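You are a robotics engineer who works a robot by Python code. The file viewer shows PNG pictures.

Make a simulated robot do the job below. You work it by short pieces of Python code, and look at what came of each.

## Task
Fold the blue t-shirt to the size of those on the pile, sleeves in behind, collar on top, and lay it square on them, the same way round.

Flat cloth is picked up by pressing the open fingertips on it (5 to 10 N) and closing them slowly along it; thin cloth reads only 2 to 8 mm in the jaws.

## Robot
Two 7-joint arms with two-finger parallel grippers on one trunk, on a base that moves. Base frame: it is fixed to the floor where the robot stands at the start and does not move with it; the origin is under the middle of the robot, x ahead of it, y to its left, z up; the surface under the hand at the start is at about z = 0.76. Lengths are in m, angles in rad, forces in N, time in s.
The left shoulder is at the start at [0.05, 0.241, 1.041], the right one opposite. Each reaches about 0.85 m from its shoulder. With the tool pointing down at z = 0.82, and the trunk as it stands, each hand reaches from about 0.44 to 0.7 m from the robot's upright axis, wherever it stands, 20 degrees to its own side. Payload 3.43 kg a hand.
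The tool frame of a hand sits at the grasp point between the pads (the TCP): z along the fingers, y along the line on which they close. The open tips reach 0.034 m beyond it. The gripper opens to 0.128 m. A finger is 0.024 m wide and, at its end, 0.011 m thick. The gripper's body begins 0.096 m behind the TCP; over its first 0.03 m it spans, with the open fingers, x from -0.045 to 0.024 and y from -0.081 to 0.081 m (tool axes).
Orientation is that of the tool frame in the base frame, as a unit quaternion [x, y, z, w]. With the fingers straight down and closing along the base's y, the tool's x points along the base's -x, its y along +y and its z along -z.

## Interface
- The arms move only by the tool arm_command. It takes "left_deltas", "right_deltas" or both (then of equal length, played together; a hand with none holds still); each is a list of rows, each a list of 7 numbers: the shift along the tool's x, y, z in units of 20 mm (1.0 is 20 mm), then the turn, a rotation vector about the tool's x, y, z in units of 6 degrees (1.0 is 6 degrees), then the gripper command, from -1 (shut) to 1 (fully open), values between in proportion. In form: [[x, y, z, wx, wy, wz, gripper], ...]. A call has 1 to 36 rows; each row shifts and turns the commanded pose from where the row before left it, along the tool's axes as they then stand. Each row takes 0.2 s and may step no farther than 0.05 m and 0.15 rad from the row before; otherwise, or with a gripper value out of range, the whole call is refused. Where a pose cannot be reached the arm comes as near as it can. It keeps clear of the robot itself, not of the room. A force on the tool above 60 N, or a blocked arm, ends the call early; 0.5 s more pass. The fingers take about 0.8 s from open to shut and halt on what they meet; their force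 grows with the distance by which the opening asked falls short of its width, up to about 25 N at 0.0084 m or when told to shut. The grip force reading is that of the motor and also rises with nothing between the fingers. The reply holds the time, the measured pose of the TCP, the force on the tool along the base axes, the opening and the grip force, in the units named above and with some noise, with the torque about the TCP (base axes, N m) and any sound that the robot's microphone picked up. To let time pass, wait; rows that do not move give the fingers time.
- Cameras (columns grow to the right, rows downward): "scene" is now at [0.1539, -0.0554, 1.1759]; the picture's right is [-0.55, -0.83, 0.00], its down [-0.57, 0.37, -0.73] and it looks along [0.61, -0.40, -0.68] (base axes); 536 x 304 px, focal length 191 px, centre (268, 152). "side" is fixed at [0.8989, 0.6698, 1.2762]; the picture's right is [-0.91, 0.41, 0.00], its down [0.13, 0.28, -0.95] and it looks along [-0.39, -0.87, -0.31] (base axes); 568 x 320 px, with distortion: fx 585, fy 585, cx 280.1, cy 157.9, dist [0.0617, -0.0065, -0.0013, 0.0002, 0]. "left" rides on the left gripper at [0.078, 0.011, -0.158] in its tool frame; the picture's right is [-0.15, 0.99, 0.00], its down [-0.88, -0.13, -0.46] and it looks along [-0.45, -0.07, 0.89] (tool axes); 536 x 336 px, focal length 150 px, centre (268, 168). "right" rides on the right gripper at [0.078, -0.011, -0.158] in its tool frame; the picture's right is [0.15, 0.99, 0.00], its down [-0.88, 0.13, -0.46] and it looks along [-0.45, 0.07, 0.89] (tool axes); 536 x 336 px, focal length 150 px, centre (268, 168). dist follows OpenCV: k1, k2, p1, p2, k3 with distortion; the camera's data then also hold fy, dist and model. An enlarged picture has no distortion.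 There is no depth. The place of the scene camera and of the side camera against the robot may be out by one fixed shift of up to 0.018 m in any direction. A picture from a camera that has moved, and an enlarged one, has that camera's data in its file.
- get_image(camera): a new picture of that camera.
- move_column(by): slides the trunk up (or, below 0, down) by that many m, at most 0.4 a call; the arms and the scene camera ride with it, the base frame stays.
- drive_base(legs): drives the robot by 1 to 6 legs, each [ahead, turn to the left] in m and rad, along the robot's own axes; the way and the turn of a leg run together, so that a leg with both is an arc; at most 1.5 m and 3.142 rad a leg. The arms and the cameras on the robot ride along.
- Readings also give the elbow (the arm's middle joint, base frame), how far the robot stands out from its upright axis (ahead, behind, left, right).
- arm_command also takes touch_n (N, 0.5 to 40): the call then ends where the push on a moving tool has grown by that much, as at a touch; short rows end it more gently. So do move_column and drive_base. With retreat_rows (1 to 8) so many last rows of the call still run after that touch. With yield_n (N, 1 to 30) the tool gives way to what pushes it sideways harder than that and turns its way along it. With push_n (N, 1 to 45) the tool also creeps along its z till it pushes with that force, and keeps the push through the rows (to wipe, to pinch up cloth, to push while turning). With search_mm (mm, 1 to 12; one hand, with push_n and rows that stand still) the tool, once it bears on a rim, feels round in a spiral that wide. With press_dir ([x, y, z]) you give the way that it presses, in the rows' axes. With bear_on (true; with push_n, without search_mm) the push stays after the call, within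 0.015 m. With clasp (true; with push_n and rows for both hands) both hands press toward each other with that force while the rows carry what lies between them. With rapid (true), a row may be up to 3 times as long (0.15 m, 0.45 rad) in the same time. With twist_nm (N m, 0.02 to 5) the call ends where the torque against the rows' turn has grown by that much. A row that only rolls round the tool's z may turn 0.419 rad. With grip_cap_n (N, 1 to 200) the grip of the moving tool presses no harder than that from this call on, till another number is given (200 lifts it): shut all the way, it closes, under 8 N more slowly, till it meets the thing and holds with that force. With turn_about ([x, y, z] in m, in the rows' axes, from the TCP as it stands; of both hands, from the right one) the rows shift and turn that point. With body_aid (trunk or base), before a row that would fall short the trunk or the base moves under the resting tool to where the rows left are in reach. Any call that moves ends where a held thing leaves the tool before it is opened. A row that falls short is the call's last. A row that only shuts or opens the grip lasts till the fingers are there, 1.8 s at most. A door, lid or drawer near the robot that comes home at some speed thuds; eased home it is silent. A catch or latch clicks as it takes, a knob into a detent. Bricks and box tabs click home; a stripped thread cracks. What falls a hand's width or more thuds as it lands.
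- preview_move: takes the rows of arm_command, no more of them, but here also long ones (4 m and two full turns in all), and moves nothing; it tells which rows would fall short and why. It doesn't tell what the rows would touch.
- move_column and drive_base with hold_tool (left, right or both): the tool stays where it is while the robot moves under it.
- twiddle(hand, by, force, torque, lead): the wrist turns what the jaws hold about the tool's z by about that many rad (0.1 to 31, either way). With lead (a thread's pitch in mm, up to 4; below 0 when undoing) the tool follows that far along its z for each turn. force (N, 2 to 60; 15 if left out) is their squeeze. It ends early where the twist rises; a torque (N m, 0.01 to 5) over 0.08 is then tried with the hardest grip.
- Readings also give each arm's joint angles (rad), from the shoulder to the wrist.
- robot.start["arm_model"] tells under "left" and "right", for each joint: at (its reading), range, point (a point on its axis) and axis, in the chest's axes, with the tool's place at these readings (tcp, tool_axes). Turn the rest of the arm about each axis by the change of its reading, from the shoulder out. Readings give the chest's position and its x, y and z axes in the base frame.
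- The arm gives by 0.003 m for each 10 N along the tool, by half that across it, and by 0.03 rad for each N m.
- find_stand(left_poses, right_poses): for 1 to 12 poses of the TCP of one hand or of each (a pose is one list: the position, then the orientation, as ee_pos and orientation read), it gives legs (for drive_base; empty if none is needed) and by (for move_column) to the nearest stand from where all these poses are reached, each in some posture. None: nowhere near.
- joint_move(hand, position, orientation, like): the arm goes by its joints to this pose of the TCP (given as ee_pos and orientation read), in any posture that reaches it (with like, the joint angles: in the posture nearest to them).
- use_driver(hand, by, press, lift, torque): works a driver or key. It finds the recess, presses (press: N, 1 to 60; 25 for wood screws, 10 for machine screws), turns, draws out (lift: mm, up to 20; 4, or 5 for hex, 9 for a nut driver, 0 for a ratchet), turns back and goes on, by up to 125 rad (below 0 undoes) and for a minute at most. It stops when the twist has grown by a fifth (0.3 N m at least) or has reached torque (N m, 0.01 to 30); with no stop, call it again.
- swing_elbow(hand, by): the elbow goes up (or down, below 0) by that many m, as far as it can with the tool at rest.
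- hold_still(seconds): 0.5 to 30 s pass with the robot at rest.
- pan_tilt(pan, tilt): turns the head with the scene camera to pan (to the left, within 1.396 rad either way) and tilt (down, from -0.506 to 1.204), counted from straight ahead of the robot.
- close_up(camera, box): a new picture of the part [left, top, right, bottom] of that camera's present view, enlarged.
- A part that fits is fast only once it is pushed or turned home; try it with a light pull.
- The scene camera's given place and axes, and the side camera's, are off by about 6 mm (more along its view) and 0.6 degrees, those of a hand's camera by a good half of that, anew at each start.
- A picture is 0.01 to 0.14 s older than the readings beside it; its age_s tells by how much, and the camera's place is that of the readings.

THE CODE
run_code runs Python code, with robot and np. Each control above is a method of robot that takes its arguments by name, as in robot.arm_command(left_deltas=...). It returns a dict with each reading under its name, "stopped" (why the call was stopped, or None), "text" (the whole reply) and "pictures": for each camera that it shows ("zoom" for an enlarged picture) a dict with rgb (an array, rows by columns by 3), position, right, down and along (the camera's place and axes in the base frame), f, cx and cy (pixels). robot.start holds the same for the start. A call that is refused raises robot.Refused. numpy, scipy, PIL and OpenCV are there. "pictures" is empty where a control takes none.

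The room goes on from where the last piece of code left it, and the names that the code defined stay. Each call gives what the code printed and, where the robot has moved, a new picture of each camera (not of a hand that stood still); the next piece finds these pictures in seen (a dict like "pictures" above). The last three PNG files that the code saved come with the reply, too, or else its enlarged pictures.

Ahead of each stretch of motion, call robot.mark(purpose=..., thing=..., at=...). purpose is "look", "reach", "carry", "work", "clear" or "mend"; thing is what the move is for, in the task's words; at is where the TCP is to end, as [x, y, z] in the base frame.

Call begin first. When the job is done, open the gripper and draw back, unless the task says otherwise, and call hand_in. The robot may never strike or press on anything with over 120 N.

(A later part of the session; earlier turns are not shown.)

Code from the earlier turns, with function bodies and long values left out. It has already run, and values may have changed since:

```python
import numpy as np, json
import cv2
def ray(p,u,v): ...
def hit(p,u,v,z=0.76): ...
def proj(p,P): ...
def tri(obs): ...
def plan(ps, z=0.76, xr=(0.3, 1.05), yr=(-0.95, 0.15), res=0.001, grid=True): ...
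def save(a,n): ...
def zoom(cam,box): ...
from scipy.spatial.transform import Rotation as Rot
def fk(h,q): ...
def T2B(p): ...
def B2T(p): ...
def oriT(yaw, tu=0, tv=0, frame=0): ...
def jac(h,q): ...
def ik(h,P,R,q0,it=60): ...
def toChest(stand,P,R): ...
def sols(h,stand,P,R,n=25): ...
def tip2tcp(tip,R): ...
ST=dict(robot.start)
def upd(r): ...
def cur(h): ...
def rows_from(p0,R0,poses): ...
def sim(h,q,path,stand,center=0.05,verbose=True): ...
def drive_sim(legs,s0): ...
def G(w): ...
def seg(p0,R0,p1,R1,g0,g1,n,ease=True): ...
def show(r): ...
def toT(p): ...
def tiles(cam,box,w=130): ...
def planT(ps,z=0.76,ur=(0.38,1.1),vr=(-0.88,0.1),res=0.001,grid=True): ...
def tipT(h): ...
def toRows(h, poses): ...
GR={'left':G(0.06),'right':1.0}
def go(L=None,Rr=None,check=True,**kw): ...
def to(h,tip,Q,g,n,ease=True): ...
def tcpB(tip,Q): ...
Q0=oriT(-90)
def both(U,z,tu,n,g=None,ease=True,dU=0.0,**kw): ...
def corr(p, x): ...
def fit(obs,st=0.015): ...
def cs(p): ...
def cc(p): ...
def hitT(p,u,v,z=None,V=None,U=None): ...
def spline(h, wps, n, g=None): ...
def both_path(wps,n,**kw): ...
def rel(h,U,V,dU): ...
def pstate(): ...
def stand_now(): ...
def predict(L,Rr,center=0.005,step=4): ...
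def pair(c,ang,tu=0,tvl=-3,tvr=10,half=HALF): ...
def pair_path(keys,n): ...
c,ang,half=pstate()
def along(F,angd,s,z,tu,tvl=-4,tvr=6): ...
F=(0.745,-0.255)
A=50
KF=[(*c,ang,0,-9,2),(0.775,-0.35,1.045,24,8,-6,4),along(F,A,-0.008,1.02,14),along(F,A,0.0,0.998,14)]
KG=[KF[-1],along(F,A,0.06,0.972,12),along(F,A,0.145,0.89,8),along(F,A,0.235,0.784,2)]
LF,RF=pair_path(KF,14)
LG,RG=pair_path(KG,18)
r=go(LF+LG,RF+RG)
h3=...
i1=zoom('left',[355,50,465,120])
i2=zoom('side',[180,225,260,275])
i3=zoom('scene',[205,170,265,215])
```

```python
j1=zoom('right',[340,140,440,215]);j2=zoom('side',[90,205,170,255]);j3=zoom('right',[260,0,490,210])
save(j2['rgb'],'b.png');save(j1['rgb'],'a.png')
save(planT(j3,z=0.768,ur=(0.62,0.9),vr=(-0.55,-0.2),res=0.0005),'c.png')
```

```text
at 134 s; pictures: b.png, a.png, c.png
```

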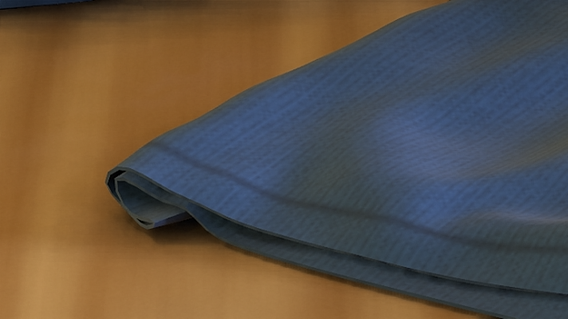

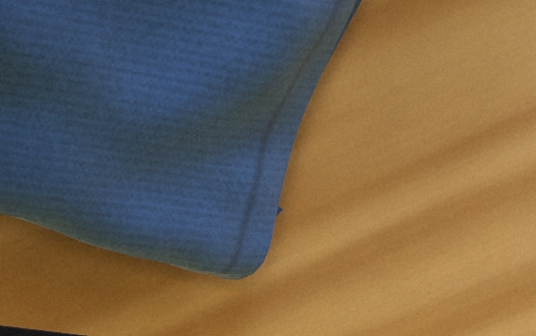

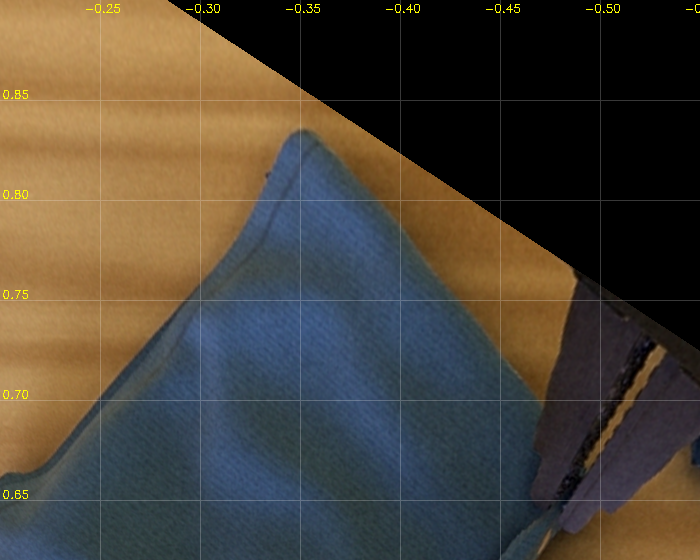

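```python
def relpath(h,wps,n,g_open=G(0.03),k=3):
    t,R=tipT(h);a=seg(t,R,t+[0,0,0.002],R,GR[h],g_open,k,False)
    old=GR[h];GR[h]=g_open;b=spline(h,wps,n);GR[h]=old
    return a+b
tl,Rl=tipT('left');tr,Rr_=tipT('right');n50=np.array([0.643,0.766,0])
H=np.array([0.807,-0.349,0.763]);QH=oriT(-128)
robot.mark(purpose='mend',thing='blue t-shirt',at=tcpB(H,QH))
L=relpath('left',[(tl-0.012*n50+[0,0,0.02],Rl),(tl+[0.005,0.01,0.07],Rl),([0.60,-0.22,0.89],oriT(-95),G(0.045))],20)
Rr=relpath('right',[(tr-0.012*n50+[0,0,0.02],Rr_),(tr+[0.015,0.005,0.07],oriT(-50)),(H+[-0.015,-0.01,0.08],oriT(-120),G(0.042)),(H+[0,0,0.04],QH,G(0.042))],20)
r=go(L,Rr)
if r:
    j1=zoom('right',[188,90,348,200]);j2=zoom('side',[70,195,190,265])
    save(planT(j1,z=0.772,ur=(0.74,0.87),vr=(-0.42,-0.27),res=0.0003),'c.png');save(j1['rgb'],'a.png');save(j2['rgb'],'b.png')
```

```text
stopped None
left tipT [ 0.5997 -0.2189  0.8898] z [ 0. -0. -1.] F [-0.5, 0.6, 0.0] gap 0.0445 0.0 q [1.81, 0.602, -1.939, 2.121, 1.621, -1.269, -0.182] elbT [0.553 0.066 1.247]
right tipT [ 0.8072 -0.3494  0.8034] z [-0.  0. -1.] F [-0.3, 1.5, 1.4] gap 0.0407 0.1 q [1.557, -0.065, -2.086, 0.808, -1.206, 1.199, -0.099] elbT [ 0.599 -0.539  1.176]
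base [0.1873, -0.3716, -0.167] chest [0.1829, -0.3698, 1.1909] out [0.63, 0.28, 0.47, 0.3] t 140.3
at 140 s; pictures: scene, right, left, side, c.png, a.png, b.png
```

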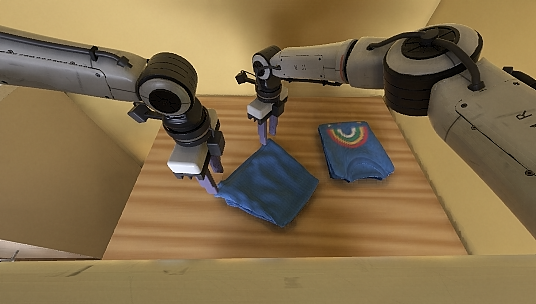

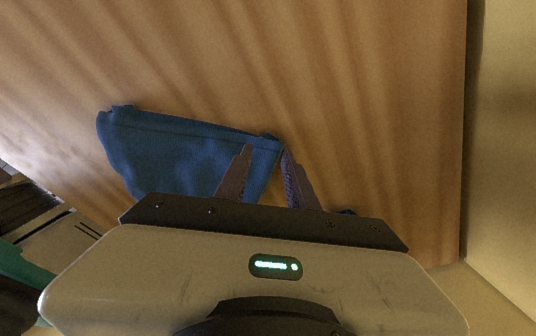

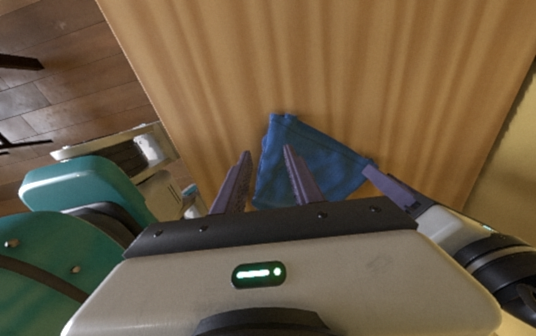

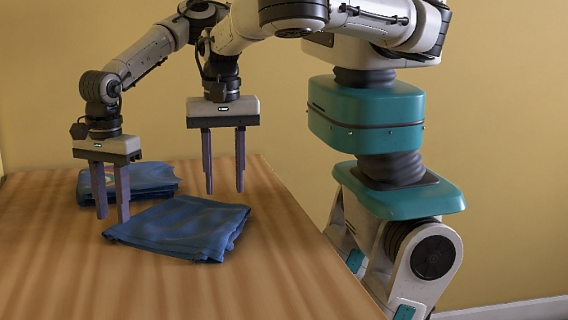

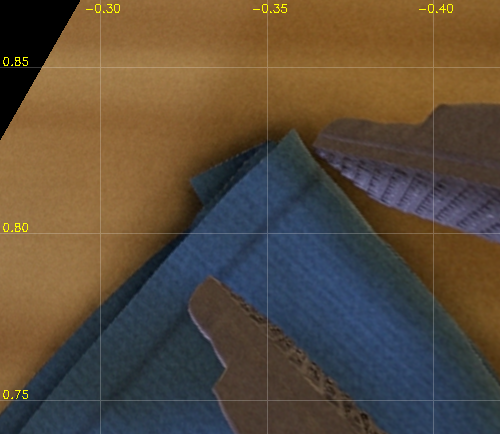

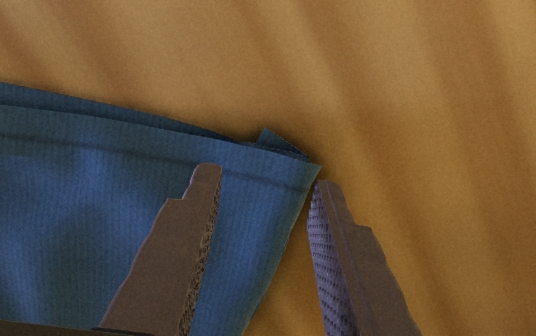

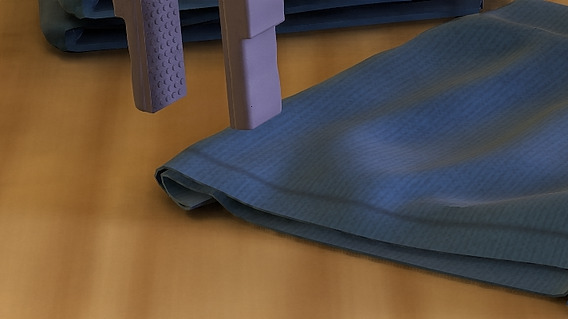

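```python
H=np.array([0.8085,-0.3545,0.763]);gh=G(0.046)
Rr=to('right',H+[0,0,0.002],QH,gh,5);Rr+=[Rr[-1]]*4
r=go(None,Rr,push_n=6)
rows=[[0,0,0,0,0,0,float(g)] for g in np.linspace(gh,-1,6)[1:]]
r=upd(robot.arm_command(right_deltas=rows,push_n=5));show(r);GR['right']=-1
robot.mark(purpose='mend',thing='blue t-shirt',at=tcpB([0.62,-0.46,0.985],oriT(-200)))
Rr=spline('right',[([0.80,-0.362,0.81],oriT(-130)),([0.765,-0.39,0.89],oriT(-145))],9)
r=go(None,Rr)
j2=zoom('side',[60,130,280,290]);j3=zoom('scene',[210,105,340,235])
```

```text
stopped None
left tipT [ 0.5994 -0.219   0.8897] z [ 0. -0. -1.] F [-0.4, 0.6, -0.3] gap 0.0445 0.0 q [1.81, 0.602, -1.939, 2.122, 1.621, -1.269, -0.18] elbT [0.553 0.066 1.247]
right tipT [ 0.8086 -0.3542  0.7749] z [-0. -0. -1.] F [0.1, -0.2, 1.7] gap 0.0437 0.1 q [1.494, -0.079, -2.098, 0.749, -1.223, 1.168, -0.131] elbT [ 0.597 -0.535  1.157]
base [0.1873, -0.3716, -0.167] chest [0.183, -0.3697, 1.1908] out [0.63, 0.28, 0.47, 0.3] t 142.3
stopped None
left tipT [ 0.5993 -0.219   0.8898] z [ 0. -0. -1.] F [-0.3, 0.7, -0.3] gap 0.0445 0.0 q [1.81, 0.602, -1.939, 2.122, 1.621, -1.269, -0.18] elbT [0.553 0.066 1.247]
right tipT [ 0.8082 -0.3542  0.7678] z [-0. -0. -1.] F [-1.1, -0.2, 4.4] gap 0.0038 19.3 q [1.477, -0.084, -2.1, 0.731, -1.227, 1.159, -0.138] elbT [ 0.596 -0.533  1.152]
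base [0.1873, -0.3716, -0.167] chest [0.1827, -0.3697, 1.1908] out [0.63, 0.28, 0.47, 0.3] t 145.3
stopped None
left tipT [ 0.5994 -0.219   0.8897] z [ 0. -0. -1.] F [-0.4, 0.8, -0.4] gap 0.0445 0.1 q [1.81, 0.602, -1.939, 2.122, 1.621, -1.269, -0.18] elbT [0.553 0.066 1.247]
right tipT [ 0.7651 -0.3905  0.8892] z [ 0.01  0.   -1.  ] F [0.7, 0.4, -0.3] gap 0.0038 19.1 q [1.82, 0.19, -2.075, 1.311, -1.197, 1.206, 0.374] elbT [ 0.591 -0.618  1.257]
base [0.1873, -0.3716, -0.167] chest [0.1829, -0.3698, 1.1907] out [0.6, 0.28, 0.47, 0.36] t 147.5
at 148 s; pictures: scene, right, side, 214_zoom.png, 215_zoom.png
```

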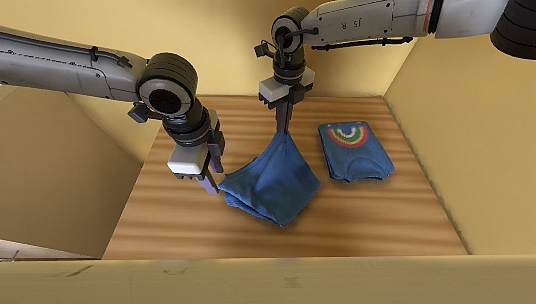

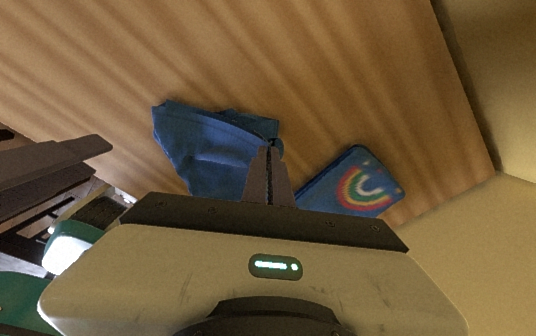

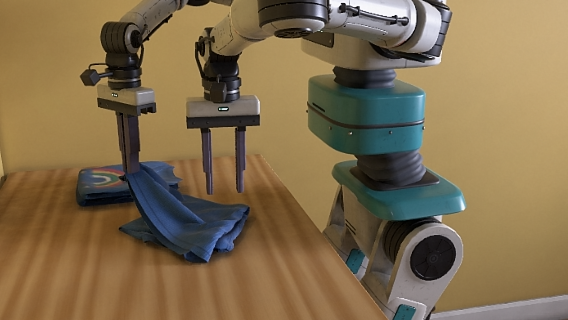

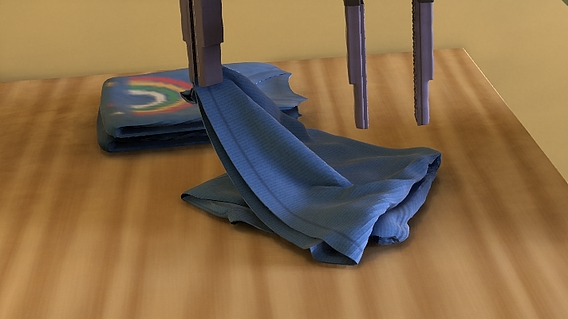

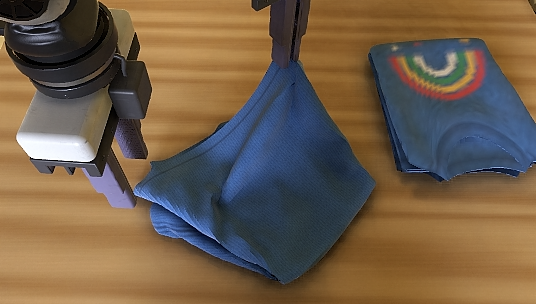

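```python
Rr=spline('right',[([0.69,-0.435,0.96],oriT(-170)),([0.59,-0.47,0.965],oriT(-200))],14)
st=stand_now();sim('right',ST['right_joint angles'],[(str(i),Rr[i][0],Rr[i][1]) for i in(6,13)],st,center=0.005)
r=go(None,Rr)
j2=zoom('side',[80,150,280,280]);j3=zoom('scene',[215,115,335,225]);j1=zoom('left',[240,90,420,210])
```

```text
right 6 True True [ 2.06  0.42 -2.07  1.72 -1.16  1.25  0.94] [ 0.55 -0.69  1.32]
right 13 True True [ 2.23  0.6  -2.13  2.17 -1.19  1.17  1.69] [ 0.51 -0.74  1.34]
stopped None
left tipT [ 0.5995 -0.2191  0.8897] z [ 0. -0. -1.] F [-1.0, 0.3, 0.6] gap 0.0445 0.0 q [1.808, 0.602, -1.939, 2.122, 1.62, -1.269, -0.178] elbT [0.553 0.066 1.247]
right tipT [ 0.5905 -0.4703  0.9654] z [-0.01 -0.   -1.  ] F [0.9, 0.3, 0.8] gap 0.0038 19.3 q [2.309, 0.55, -2.224, 2.159, -1.114, 1.096, 1.634] elbT [ 0.5   -0.724  1.366]
base [0.1873, -0.3716, -0.167] chest [0.1831, -0.3698, 1.1912] out [0.45, 0.28, 0.47, 0.46] t 151.2
at 152 s; pictures: scene, right, side, 219_zoom.png, 220_zoom.png, 221_zoom.png
```

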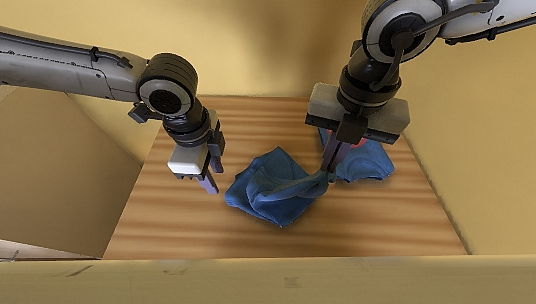

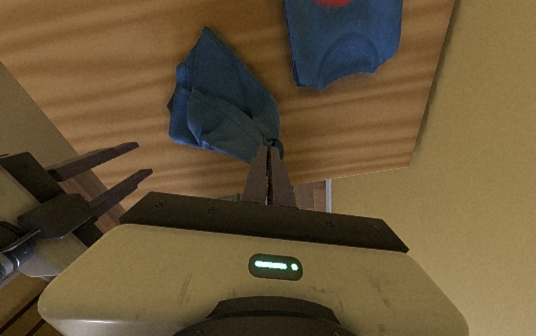

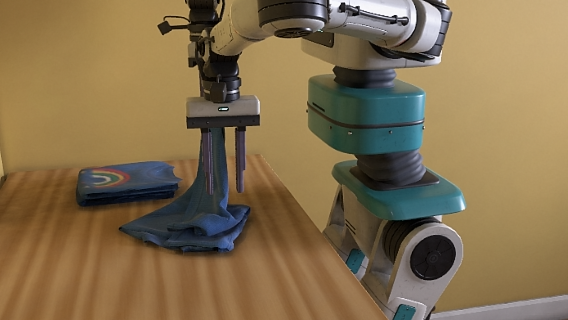

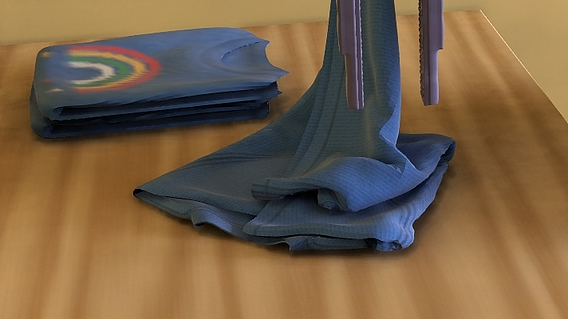

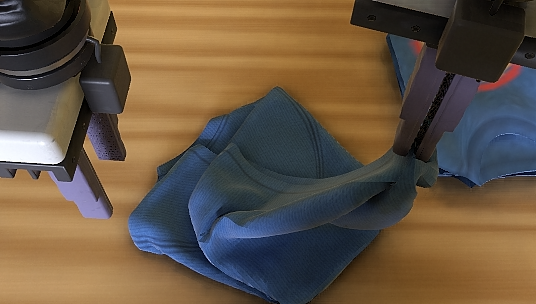

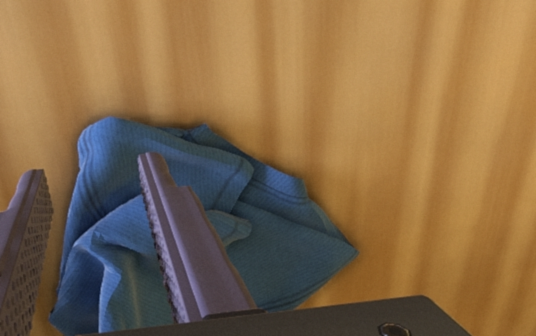

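```python
j4=zoom('right',[160,15,300,130])
X,e=tri([(cs(j2),133,193),(cc(j3),277,87),(j1,358,254)]);print(B2T(X),e)
save(np.hstack([planT(cc(j3),z=0.768,ur=(0.62,0.82),vr=(-0.48,-0.24),res=0.0005),planT(j4,z=0.768,ur=(0.62,0.82),vr=(-0.48,-0.24),res=0.0005)]),'a.png')
```

```text
[ 0.79826581 -0.38808709  0.76461926] [np.float64(0.0013676808275177943), np.float64(0.001227882599376786), np.float64(0.0021346986787920312)]
at 152 s; pictures: a.png
```

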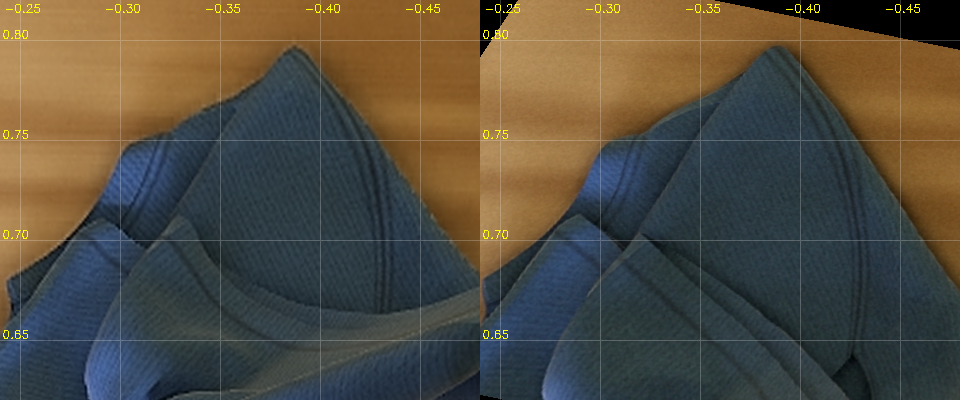

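```python
def pinch(hs,gopen,n=6,f=7):
    # hands stand within about 3 mm of the cloth
    for h in hs:
        for k in range(3):
            if ST[h+'_wrist_force'][2]>f-1.5: break
            upd(robot.arm_command(**{h+'_deltas':[[0,0,0.05,0,0,0,gopen]]+[[0,0,0,0,0,0,gopen]]*4},push_n=f))
        print(h,'press',ST[h+'_wrist_force'],tipT(h)[0].round(4))
    rows=[[0,0,0,0,0,0,float(g)] for g in np.linspace(gopen,-1,n+1)[1:]]
    r=upd(robot.arm_command(**{h+'_deltas':rows for h in hs},push_n=f));show(r)
    for h in hs: GR[h]=-1
Sp=np.array([0.772,-0.385,0.763]);QS=oriT(-128);gs_=G(0.042)
robot.mark(purpose='mend',thing='blue t-shirt',at=tcpB(Sp,QS))
L=spline('left',[([0.72,-0.32,0.875],oriT(-118),gs_),(Sp+[0,0,0.05],QS,gs_),(Sp+[0,0,0.003],QS,gs_)],16)
r=go(L,None)
if r:
    pinch(['left'],gs_)
    j1=zoom('left',[188,90,348,200]);j2=zoom('side',[70,170,230,270])
```

```text
stopped None
left tipT [ 0.7719 -0.3849  0.7659] z [-0. -0. -1.] F [-0.6, 1.3, 0.9] gap 0.0414 0.0 q [1.391, -0.171, -1.894, 0.756, 1.665, -1.239, -1.292] elbT [ 0.588 -0.165  1.131]
right tipT [ 0.5904 -0.4702  0.9651] z [-0. -0. -1.] F [-0.6, 0.6, 0.4] gap 0.0038 19.4 q [2.313, 0.548, -2.224, 2.168, -1.124, 1.091, 1.642] elbT [ 0.499 -0.725  1.366]
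base [0.1873, -0.3716, -0.167] chest [0.1831, -0.3698, 1.1909] out [0.61, 0.28, 0.3, 0.46] t 155.2
left press [-0.8, 1.1, 6.7] [ 0.7719 -0.3848  0.7637]
stopped None
left tipT [ 0.7722 -0.3846  0.764 ] z [-0. -0. -1.] F [-1.8, 1.7, 6.6] gap 0.0065 20.6 q [1.382, -0.176, -1.888, 0.737, 1.662, -1.243, -1.304] elbT [ 0.588 -0.167  1.128]
right tipT [ 0.59   -0.47    0.9653] z [-0. -0. -1.] F [-0.6, 0.5, 0.3] gap 0.0038 18.9 q [2.313, 0.548, -2.224, 2.168, -1.124, 1.091, 1.642] elbT [ 0.499 -0.725  1.366]
base [0.1873, -0.3716, -0.167] chest [0.1825, -0.3696, 1.1909] out [0.61, 0.28, 0.3, 0.46] t 159.4
at 160 s; pictures: scene, left, side, 228_zoom.png, 229_zoom.png
```

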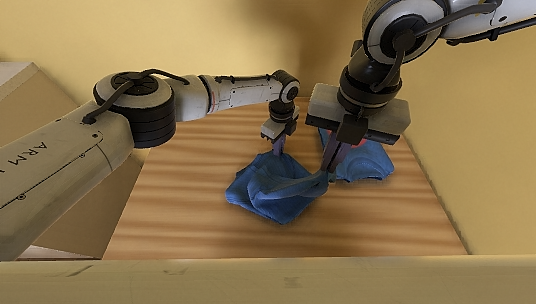

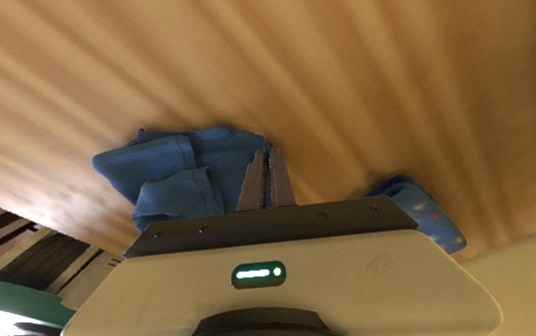

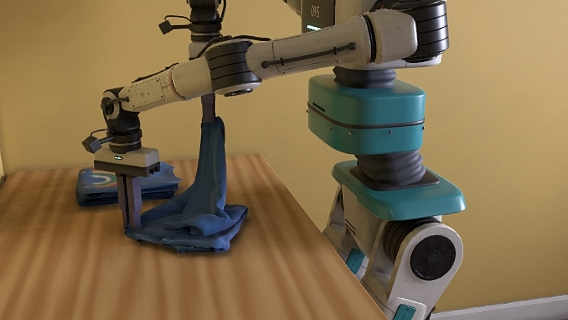

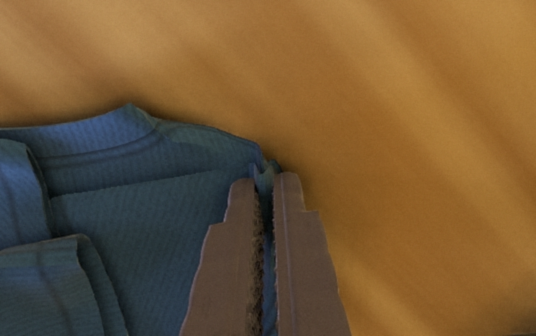

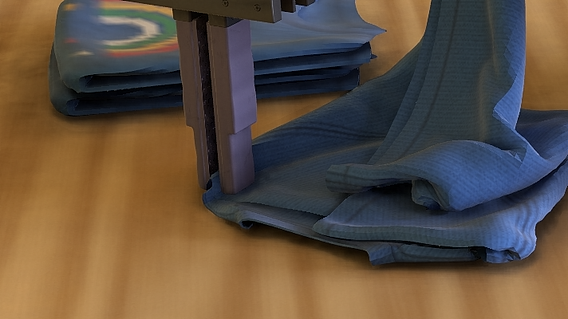

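```python
robot.mark(purpose='mend',thing='blue t-shirt',at=tcpB([0.80,-0.47,1.2],oriT(-230,40)))
L=spline('left',[([0.765,-0.35,0.87],oriT(-122)),([0.74,-0.22,1.03],oriT(-100,12)),([0.75,-0.10,1.15],oriT(-90,30)),([0.79,-0.075,1.205],oriT(-90,42))],28)
Rr=spline('right',[([0.61,-0.47,1.0],oriT(-205,3)),([0.67,-0.47,1.07],oriT(-215,14)),([0.74,-0.47,1.16],oriT(-225,30)),([0.79,-0.47,1.205],oriT(-230,42))],28)
predict(L,Rr,center=0.004,step=7)
r=go(L,Rr)
if r: j2=zoom('side',[0,0,330,320])
```

```text
left 6 True True [ 1.6   0.04 -1.8   1.11  1.7  -1.38 -1.07] [ 0.6 -0.1  1.2]
left 13 True True [ 1.88  0.46 -1.73  1.67  1.69 -1.46 -0.62] [0.57 0.03 1.28]
left 20 True True [ 2.11  0.87 -1.66  1.93  1.63 -1.53 -0.55] [0.48 0.13 1.3 ]
left 27 True True [ 2.19  0.98 -1.61  1.91  1.47 -1.47 -0.63] [0.44 0.15 1.3 ]
right 6 True True [ 2.39  0.58 -2.15  2.1  -1.1   1.19  1.73] [ 0.48 -0.73  1.38]
right 13 True True [ 2.48  0.58 -2.09  1.99 -1.16  1.24  1.85] [ 0.46 -0.73  1.4 ]
right 20 True True [ 2.54  0.57 -2.05  1.89 -1.29  1.25  1.98] [ 0.45 -0.73  1.41]
right 27 True True [ 2.53  0.57 -2.03  1.85 -1.47  1.2   2.1 ] [ 0.45 -0.73  1.41]
stopped None
left tipT [ 0.789  -0.0763  1.2043] z [ 0.67  0.   -0.74] F [0.4, -1.9, -3.2] gap 0.0061 19.3 q [2.244, 0.983, -1.669, 1.923, 1.485, -1.449, -0.62] elbT [0.442 0.153 1.307]
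right tipT [ 0.7914 -0.4698  1.2043] z [ 0.67 -0.   -0.75] F [-2.2, 0.7, 1.2] gap 0.0038 18.3 q [2.574, 0.541, -2.084, 1.847, -1.431, 1.157, 2.084] elbT [ 0.446 -0.721  1.417]
base [0.1873, -0.3716, -0.167] chest [0.1832, -0.3697, 1.1907] out [0.56, 0.28, 0.55, 0.45] t 166.4
at 167 s; pictures: scene, right, left, side, 233_zoom.png
```

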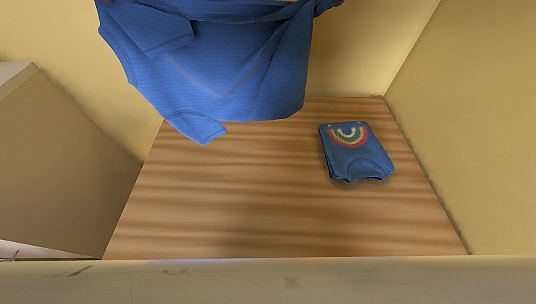

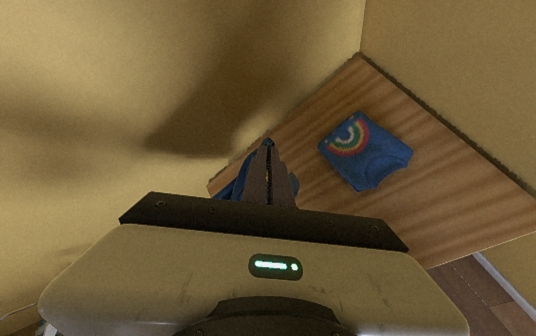

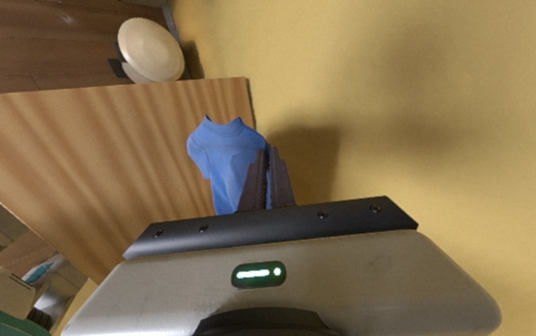

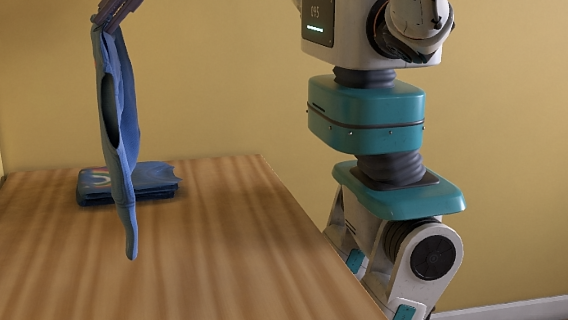

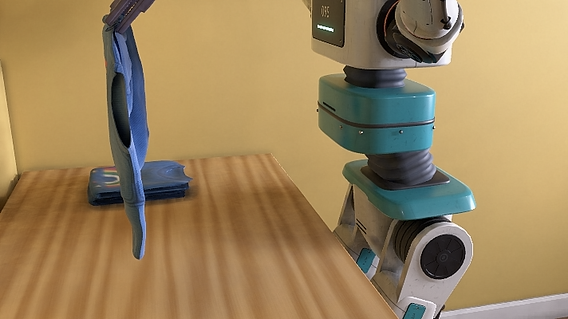

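```python
k1=zoom('scene',[80,0,360,158]);k2=zoom('side',[50,0,210,270])
X,e=tri([(cs(j2),140,258),(cc(seen['scene']),203,145)]);print('sleeve tip',B2T(X),e)
def elev(p,U=0.79,vr=(-0.56,0.06),zr=(0.74,1.24),res=0.001):
    q=toT(p);zs_=np.arange(zr[1],zr[0],-res);vs=np.arange(vr[1],vr[0],-res);Z,V=np.meshgrid(zs_,vs,indexing='ij')
    uv,d=proj(q,np.stack([np.full_like(Z,U),V,Z],-1))
    im=cv2.remap(np.ascontiguousarray(p['rgb']),(uv[...,0]-.5).astype(np.float32),(uv[...,1]-.5).astype(np.float32),cv2.INTER_CUBIC)
    ov=im.copy()
    for z in np.arange(np.ceil(zr[0]/0.05)*0.05,zr[1],0.05): r_=int(round((zr[1]-z)/res));cv2.line(ov,(0,r_),(im.shape[1],r_),(255,255,255),1);cv2.putText(im,'%.2f'%z,(2,r_-2),0,0.38,(255,255,0),1)
    for v in np.arange(np.ceil(vr[0]/0.05)*0.05,vr[1],0.05): c_=int(round((vr[1]-v)/res));cv2.line(ov,(c_,0),(c_,im.shape[0]),(255,255,255),1);cv2.putText(im,'%.2f'%v,(c_-16,12),0,0.38,(255,255,0),1)
    return cv2.addWeighted(im,0.8,ov,0.2,0)
save(elev(cc(k1)),'a.png');save(k1['rgb'],'b.png');save(k2['rgb'],'c.png')
```

```text
sleeve tip [ 0.77549706 -0.13614594  0.81206155] [np.float64(0.004104268401474549), np.float64(0.004104268401474662)]
at 168 s; pictures: a.png, b.png, c.png
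```

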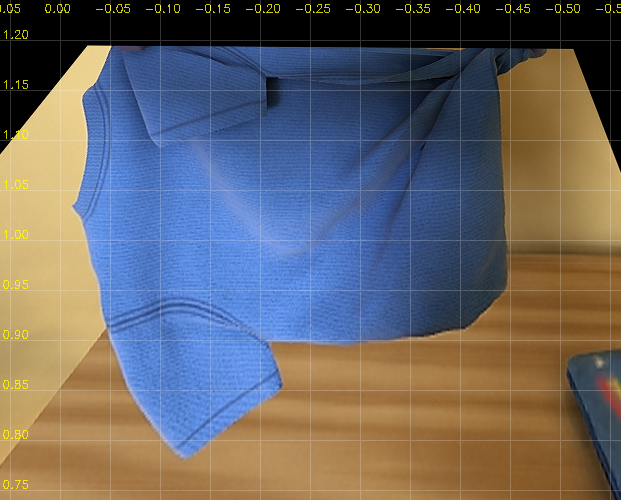

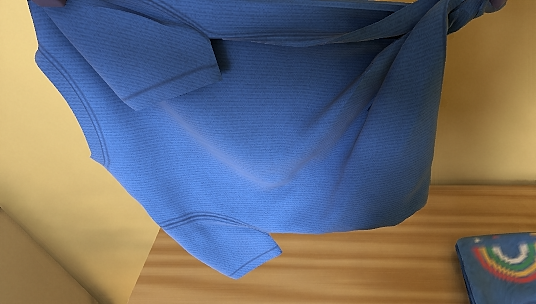

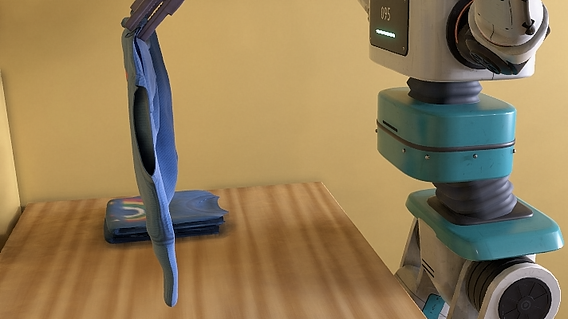

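```python
robot.mark(purpose='mend',thing='blue t-shirt',at=tcpB([0.79,-0.47,1.205],oriT(45,42)))
n=14;tot=np.radians(275)
rows=[[0,0,0,0,0,float(-tot/n/np.radians(6)),-1]]*n
print(robot.preview_move(right_deltas=rows)['text'])
r=upd(robot.arm_command(right_deltas=rows));show(r)
print(np.degrees(Rot.from_matrix(tipT('right')[1].T@oriT(45,42)).magnitude()))
k1=zoom('scene',[80,0,360,158]);k2=zoom('side',[50,0,210,270])
save(elev(cc(k1)),'a.png');save(k1['rgb'],'b.png');save(k2['rgb'],'c.png')
```

```text
every row is in reach
stopped None
left tipT [ 0.7887 -0.0762  1.2037] z [ 0.67  0.   -0.74] F [-0.2, -0.7, -1.9] gap 0.0061 19.8 q [2.244, 0.983, -1.669, 1.925, 1.485, -1.45, -0.62] elbT [0.441 0.153 1.307]
right tipT [ 0.7914 -0.4703  1.2042] z [ 0.67 -0.   -0.75] F [-1.2, -0.3, 0.5] gap 0.0034 18.2 q [2.459, 0.588, -1.939, 1.847, -1.515, 1.267, -2.705] elbT [ 0.465 -0.732  1.394]
base [0.1873, -0.3716, -0.167] chest [0.1832, -0.3697, 1.1906] out [0.56, 0.28, 0.55, 0.46] t 171.7
0.3165725878790224
at 172 s; pictures: scene, right, side, a.png, b.png, c.png
```

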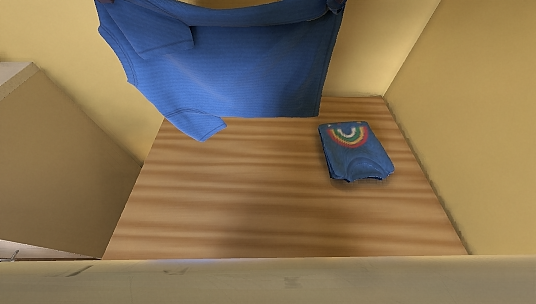

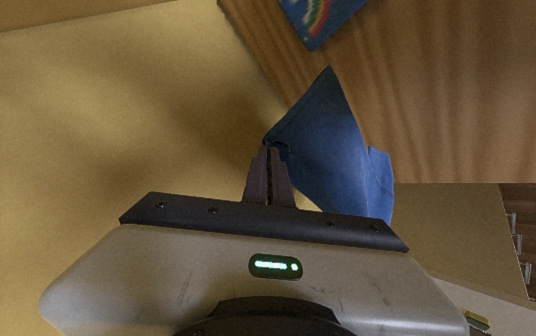

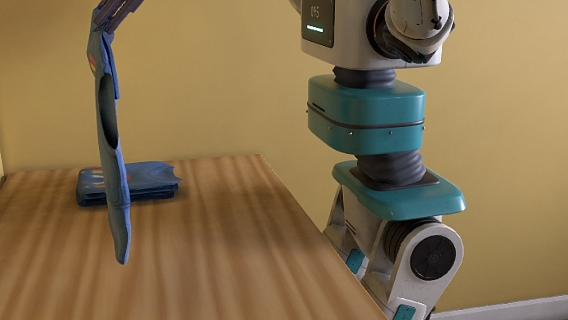

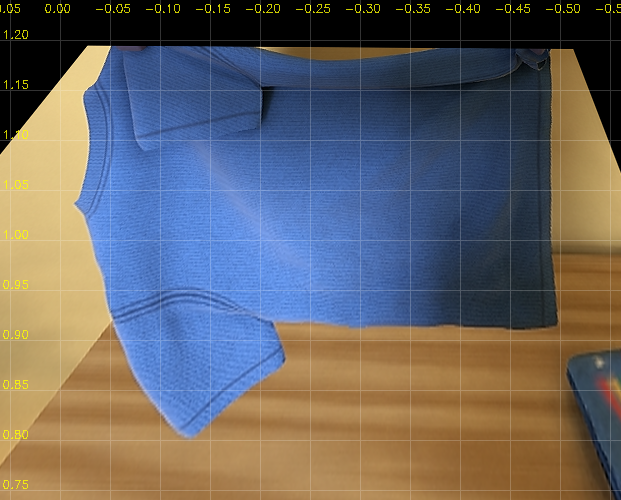

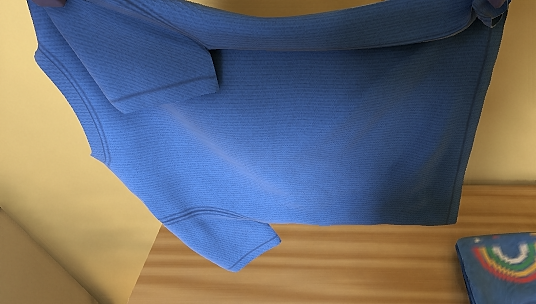

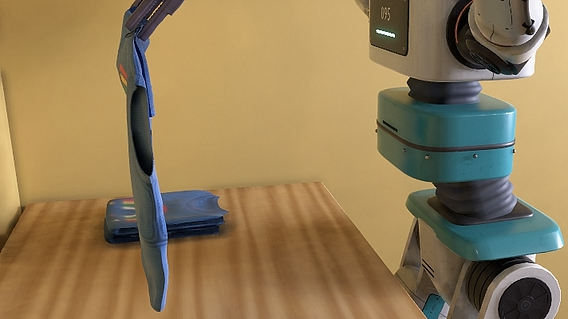

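```python
def two(keys,n,yl,yr,VLs,VRs):
    # keys: (U,z,tu); both hands share U and z
    L=spline('left',[([k[0],VLs,k[1]],oriT(yl,k[2])) for k in keys],n)
    Rr=spline('right',[([k[0],VRs,k[1]],oriT(yr,k[2])) for k in keys],n)
    return L,Rr
keys=[(0.93,1.195,56),(0.972,1.172,60),(0.93,1.145,56),(0.84,1.065,46),(0.70,0.925,30),(0.565,0.785,12)]
robot.mark(purpose='mend',thing='blue t-shirt',at=tcpB([0.565,-0.47,0.785],oriT(30,12)))
L1,R1=two(keys[:2],10,-90,30,-0.054,-0.468)
predict(L1,R1,center=0.004,step=5)
r=go(L1,R1)
if r:
    L2,R2=two(keys[2:],30,-90,30,-0.054,-0.468)
    predict(L2,R2,center=0.004,step=10)
    r=go(L2,R2)
    k1=zoom('scene',[130,90,350,240]);k2=zoom('side',[0,170,300,320])
    save(planT(cc(k1),z=0.763,ur=(0.5,1.05),vr=(-0.6,0.08),res=0.0009),'a.png');save(k2['rgb'],'b.png')
```

```text
left 4 True True [ 2.11  0.94 -1.7   1.74  1.27 -1.2  -0.69] [0.47 0.14 1.29]
left 9 True True [ 1.94  0.84 -1.73  1.56  1.03 -0.94 -0.64] [0.5  0.12 1.27]
right 4 True True [ 2.31  0.52 -1.98  1.68 -1.78  1.1  -2.52] [ 0.5  -0.72  1.37]
right 9 True True [ 2.13  0.44 -2.02  1.5  -2.06  0.93 -2.34] [ 0.54 -0.69  1.34]
stopped None
left tipT [ 0.9716 -0.0549  1.1719] z [ 0.87 -0.   -0.5 ] F [0.4, -3.5, -0.7] gap 0.0057 18.7 q [1.944, 0.845, -1.744, 1.559, 1.037, -0.929, -0.63] elbT [0.499 0.125 1.268]
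right tipT [ 0.9717 -0.4672  1.1722] z [ 0.87  0.01 -0.5 ] F [-1.6, 0.8, 2.0] gap 0.0034 18.4 q [2.157, 0.429, -2.065, 1.499, -2.046, 0.899, -2.323] elbT [ 0.537 -0.689  1.343]
base [0.1873, -0.3716, -0.167] chest [0.1829, -0.3697, 1.1911] out [0.74, 0.28, 0.53, 0.43] t 175.0
left 9 True True [ 1.92  1.08 -1.78  2.    1.08 -1.13 -0.51] [0.45 0.17 1.24]
left 19 True True [ 1.72  1.27 -1.93  2.35  1.   -1.19 -0.36] [0.4 0.2 1.2]
left 29 True True [ 1.46  1.28 -2.08  2.39  0.86 -1.13 -0.27] [0.4  0.2  1.17]
right 9 True True [ 2.17  0.57 -2.08  1.94 -2.    1.08 -2.14] [ 0.52 -0.73  1.34]
right 19 True True [ 1.96  0.59 -2.16  2.29 -2.07  1.16 -1.84] [ 0.54 -0.73  1.28]
right 29 True True [ 1.66  0.53 -2.25  2.32 -2.2   1.13 -1.7 ] [ 0.57 -0.72  1.2 ]
stopped None
left tipT [ 0.5641 -0.0523  0.7853] z [ 0.21  0.01 -0.98] F [0.4, -1.2, -0.3] gap 0.0057 18.1 q [1.534, 1.265, -2.166, 2.389, 0.848, -1.11, -0.243] elbT [0.402 0.197 1.176]
right tipT [ 0.5652 -0.4643  0.7861] z [ 0.21 -0.   -0.98] F [0.7, 1.1, 1.7] gap 0.0034 18.6 q [1.674, 0.504, -2.265, 2.311, -2.192, 1.119, -1.672] elbT [ 0.569 -0.713  1.208]
base [0.1873, -0.3716, -0.167] chest [0.183, -0.3697, 1.1917] out [0.39, 0.28, 0.6, 0.45] t 181.9
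at 182 s; pictures: scene, right, left, side, a.png, b.png
```

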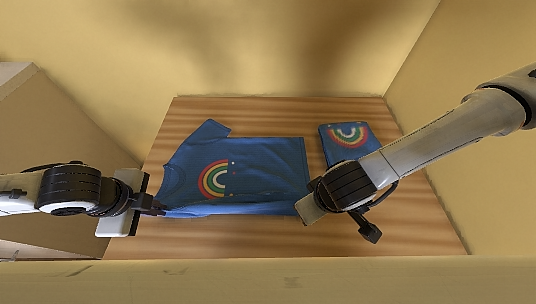

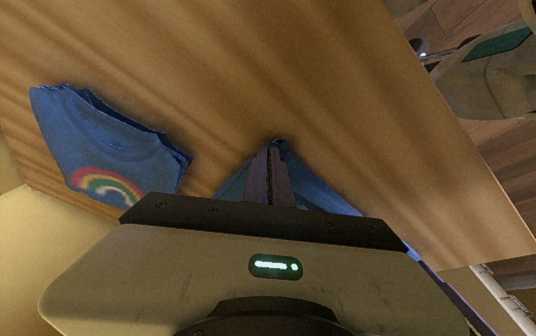

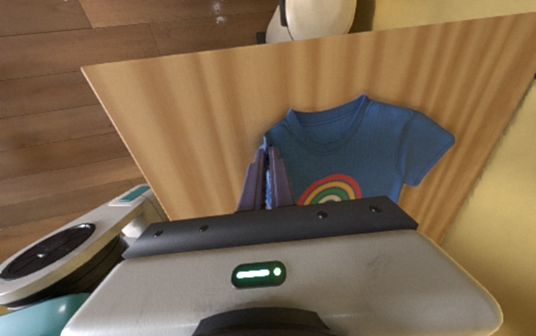

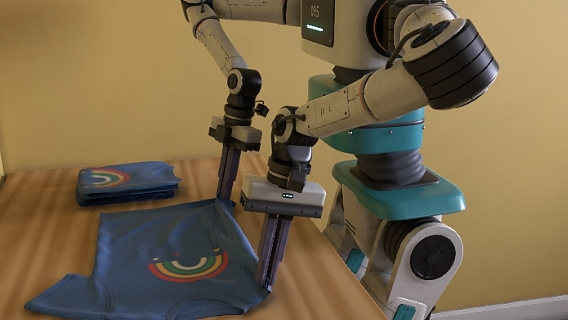

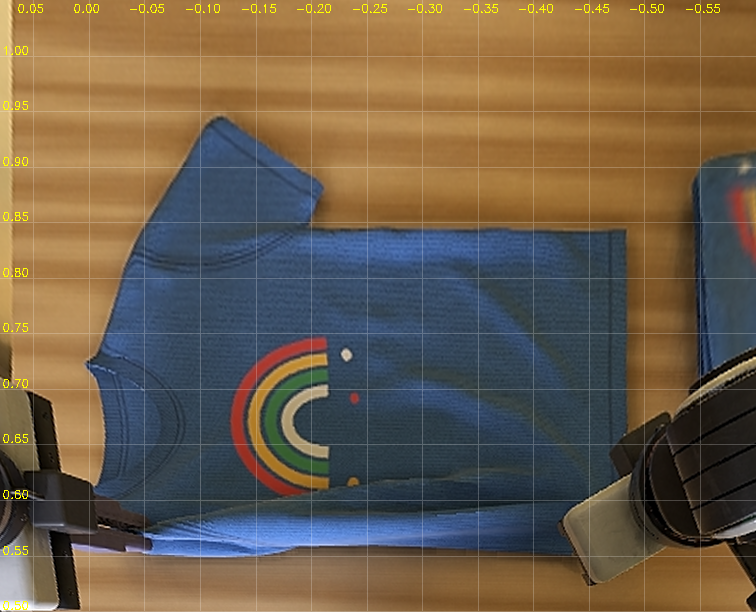

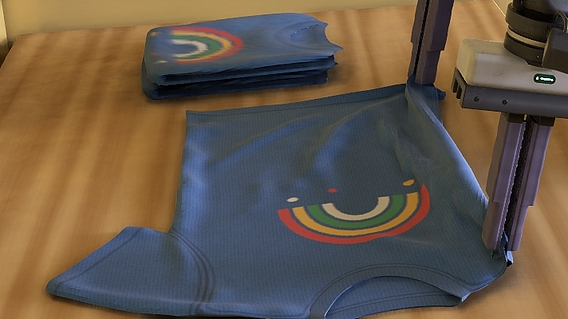

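```python
tl,Rl=tipT('left');tr,Rr_=tipT('right')
gL=np.array([0.765,-0.047,0.76]);gR=np.array([0.761,-0.465,0.76]);g0=G(0.06)
robot.mark(purpose='mend',thing='blue t-shirt',at=tcpB(gR,Q0))
L=relpath('left',[(tl+[-0.008,0,0.025],Rl),(tl+[0.015,0,0.07],oriT(-90,8)),(gL+[-0.05,0,0.085],Q0,g0),(gL+[0,0,0.035],Q0,g0)],18)
Rr=relpath('right',[(tr+[-0.008,0,0.025],Rr_),(tr+[0.015,0,0.07],oriT(10,8)),(gR+[-0.05,0,0.085],oriT(-75),g0),(gR+[0,0,0.035],Q0,g0)],26)
L+= [L[-1]]*(len(Rr)-len(L))
r=go(L,Rr)
if r:
    zl=zoom('left',[168,70,388,210]);zr=zoom('right',[168,60,388,200]);k2=zoom('side',[0,170,300,320])
    save(np.hstack([planT(zl,z=0.763,ur=(0.62,0.88),vr=(-0.15,0.03),res=0.0005),planT(zr,z=0.763,ur=(0.62,0.88),vr=(-0.52,-0.34),res=0.0005)]),'a.png');save(k2['rgb'],'b.png')
```

```text
stopped None
left tipT [ 0.7652 -0.0462  0.7953] z [ 0.   -0.01 -1.  ] F [-0.2, 1.0, 1.0] gap 0.0604 0.1 q [1.545, 0.757, -1.943, 1.403, 1.623, -1.182, -0.934] elbT [0.531 0.106 1.178]
right tipT [ 0.7599 -0.4655  0.7933] z [-0.01  0.   -1.  ] F [0.1, -0.1, 2.1] gap 0.0581 0.0 q [1.56, 0.391, -1.979, 1.354, -1.482, 1.171, -0.627] elbT [ 0.584 -0.678  1.18 ]
base [0.1873, -0.3716, -0.167] chest [0.183, -0.3698, 1.1911] out [0.59, 0.28, 0.51, 0.42] t 194.2
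at 194 s; pictures: scene, right, left, side, a.png, b.png
```

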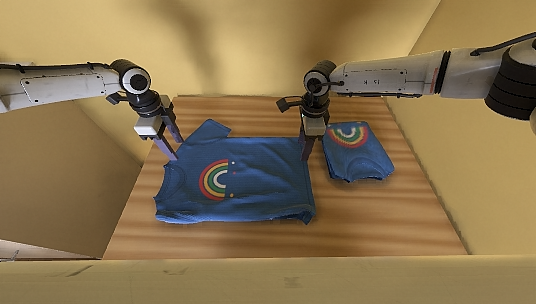

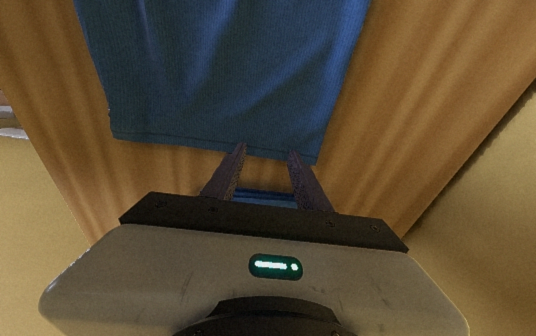

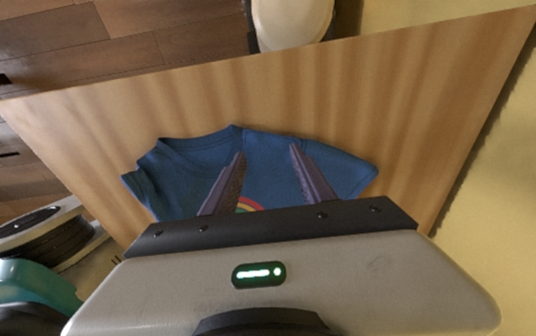

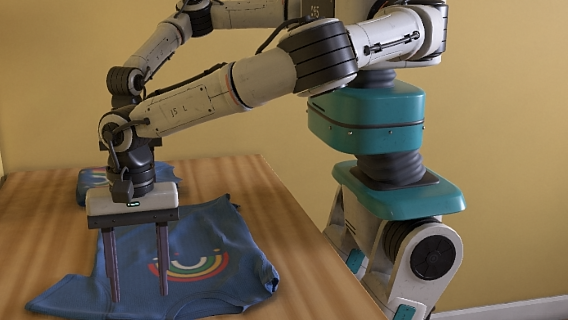

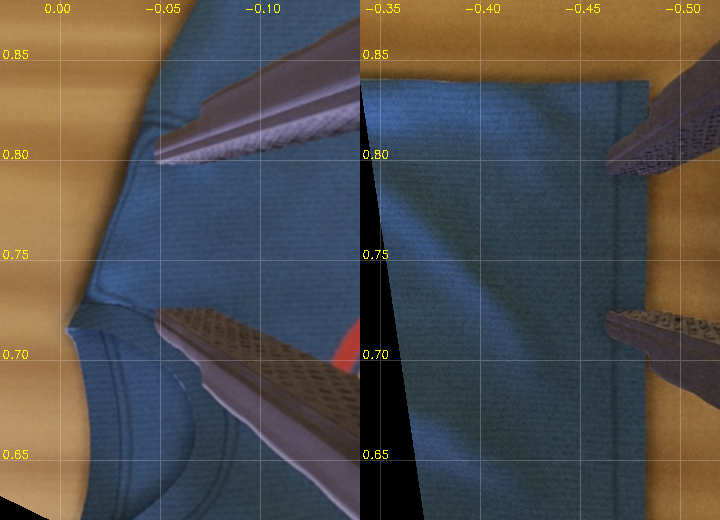

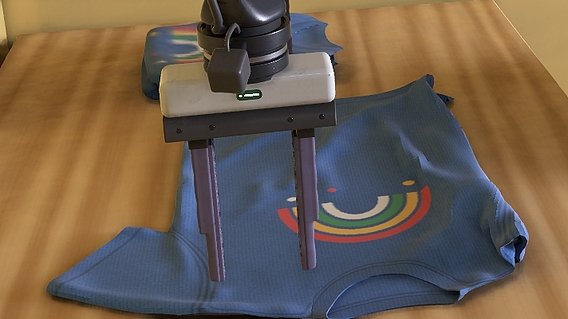

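```python
gL=np.array([0.756,-0.048,0.76]);gR=np.array([0.757,-0.466,0.76])
robot.mark(purpose='work',thing='blue t-shirt',at=tcpB(gR,Q0))
r=go(to('left',gL+[0,0,0.003],Q0,g0,5),to('right',gR+[0,0,0.0035],Q0,g0,5))
pinch(['left','right'],g0,n=8)
zl=zoom('left',[188,100,348,200]);zr=zoom('right',[138,20,408,190]);zs=zoom('side',[40,170,300,320])
```

```text
stopped None
left tipT [ 0.7559 -0.0477  0.7632] z [-0.  0. -1.] F [-0.7, 1.0, 0.5] gap 0.0604 0.0 q [1.485, 0.747, -1.958, 1.403, 1.58, -1.126, -0.895] elbT [0.531 0.103 1.163]
right tipT [ 0.7576 -0.4662  0.7645] z [ 0.  0. -1.] F [-0.8, -0.7, 2.3] gap 0.0581 0.0 q [1.522, 0.377, -2.021, 1.337, -1.506, 1.103, -0.616] elbT [ 0.585 -0.674  1.168]
base [0.1873, -0.3716, -0.167] chest [0.183, -0.3697, 1.1909] out [0.58, 0.28, 0.51, 0.41] t 195.6
left press [0.3, 0.6, 6.1] [ 0.7569 -0.0484  0.7621]
right press [-1.7, 0.3, 7.5] [ 0.7575 -0.4662  0.7629]
stopped None
left tipT [ 0.7568 -0.0483  0.7622] z [-0.  0. -1.] F [-1.3, -0.2, 6.3] gap 0.008 2.9 q [1.475, 0.742, -1.944, 1.388, 1.58, -1.131, -0.909] elbT [0.533 0.101 1.16 ]
right tipT [ 0.7584 -0.4655  0.7629] z [ 0.01  0.01 -1.  ] F [-1.9, 0.6, 7.2] gap 0.0046 17.7 q [1.515, 0.375, -2.018, 1.328, -1.508, 1.1, -0.62] elbT [ 0.585 -0.674  1.166]
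base [0.1873, -0.3716, -0.167] chest [0.1821, -0.3697, 1.1909] out [0.58, 0.28, 0.51, 0.41] t 207.8
at 208 s; pictures: scene, right, left, side, 260_zoom.png, 261_zoom.png, 262_zoom.png
```

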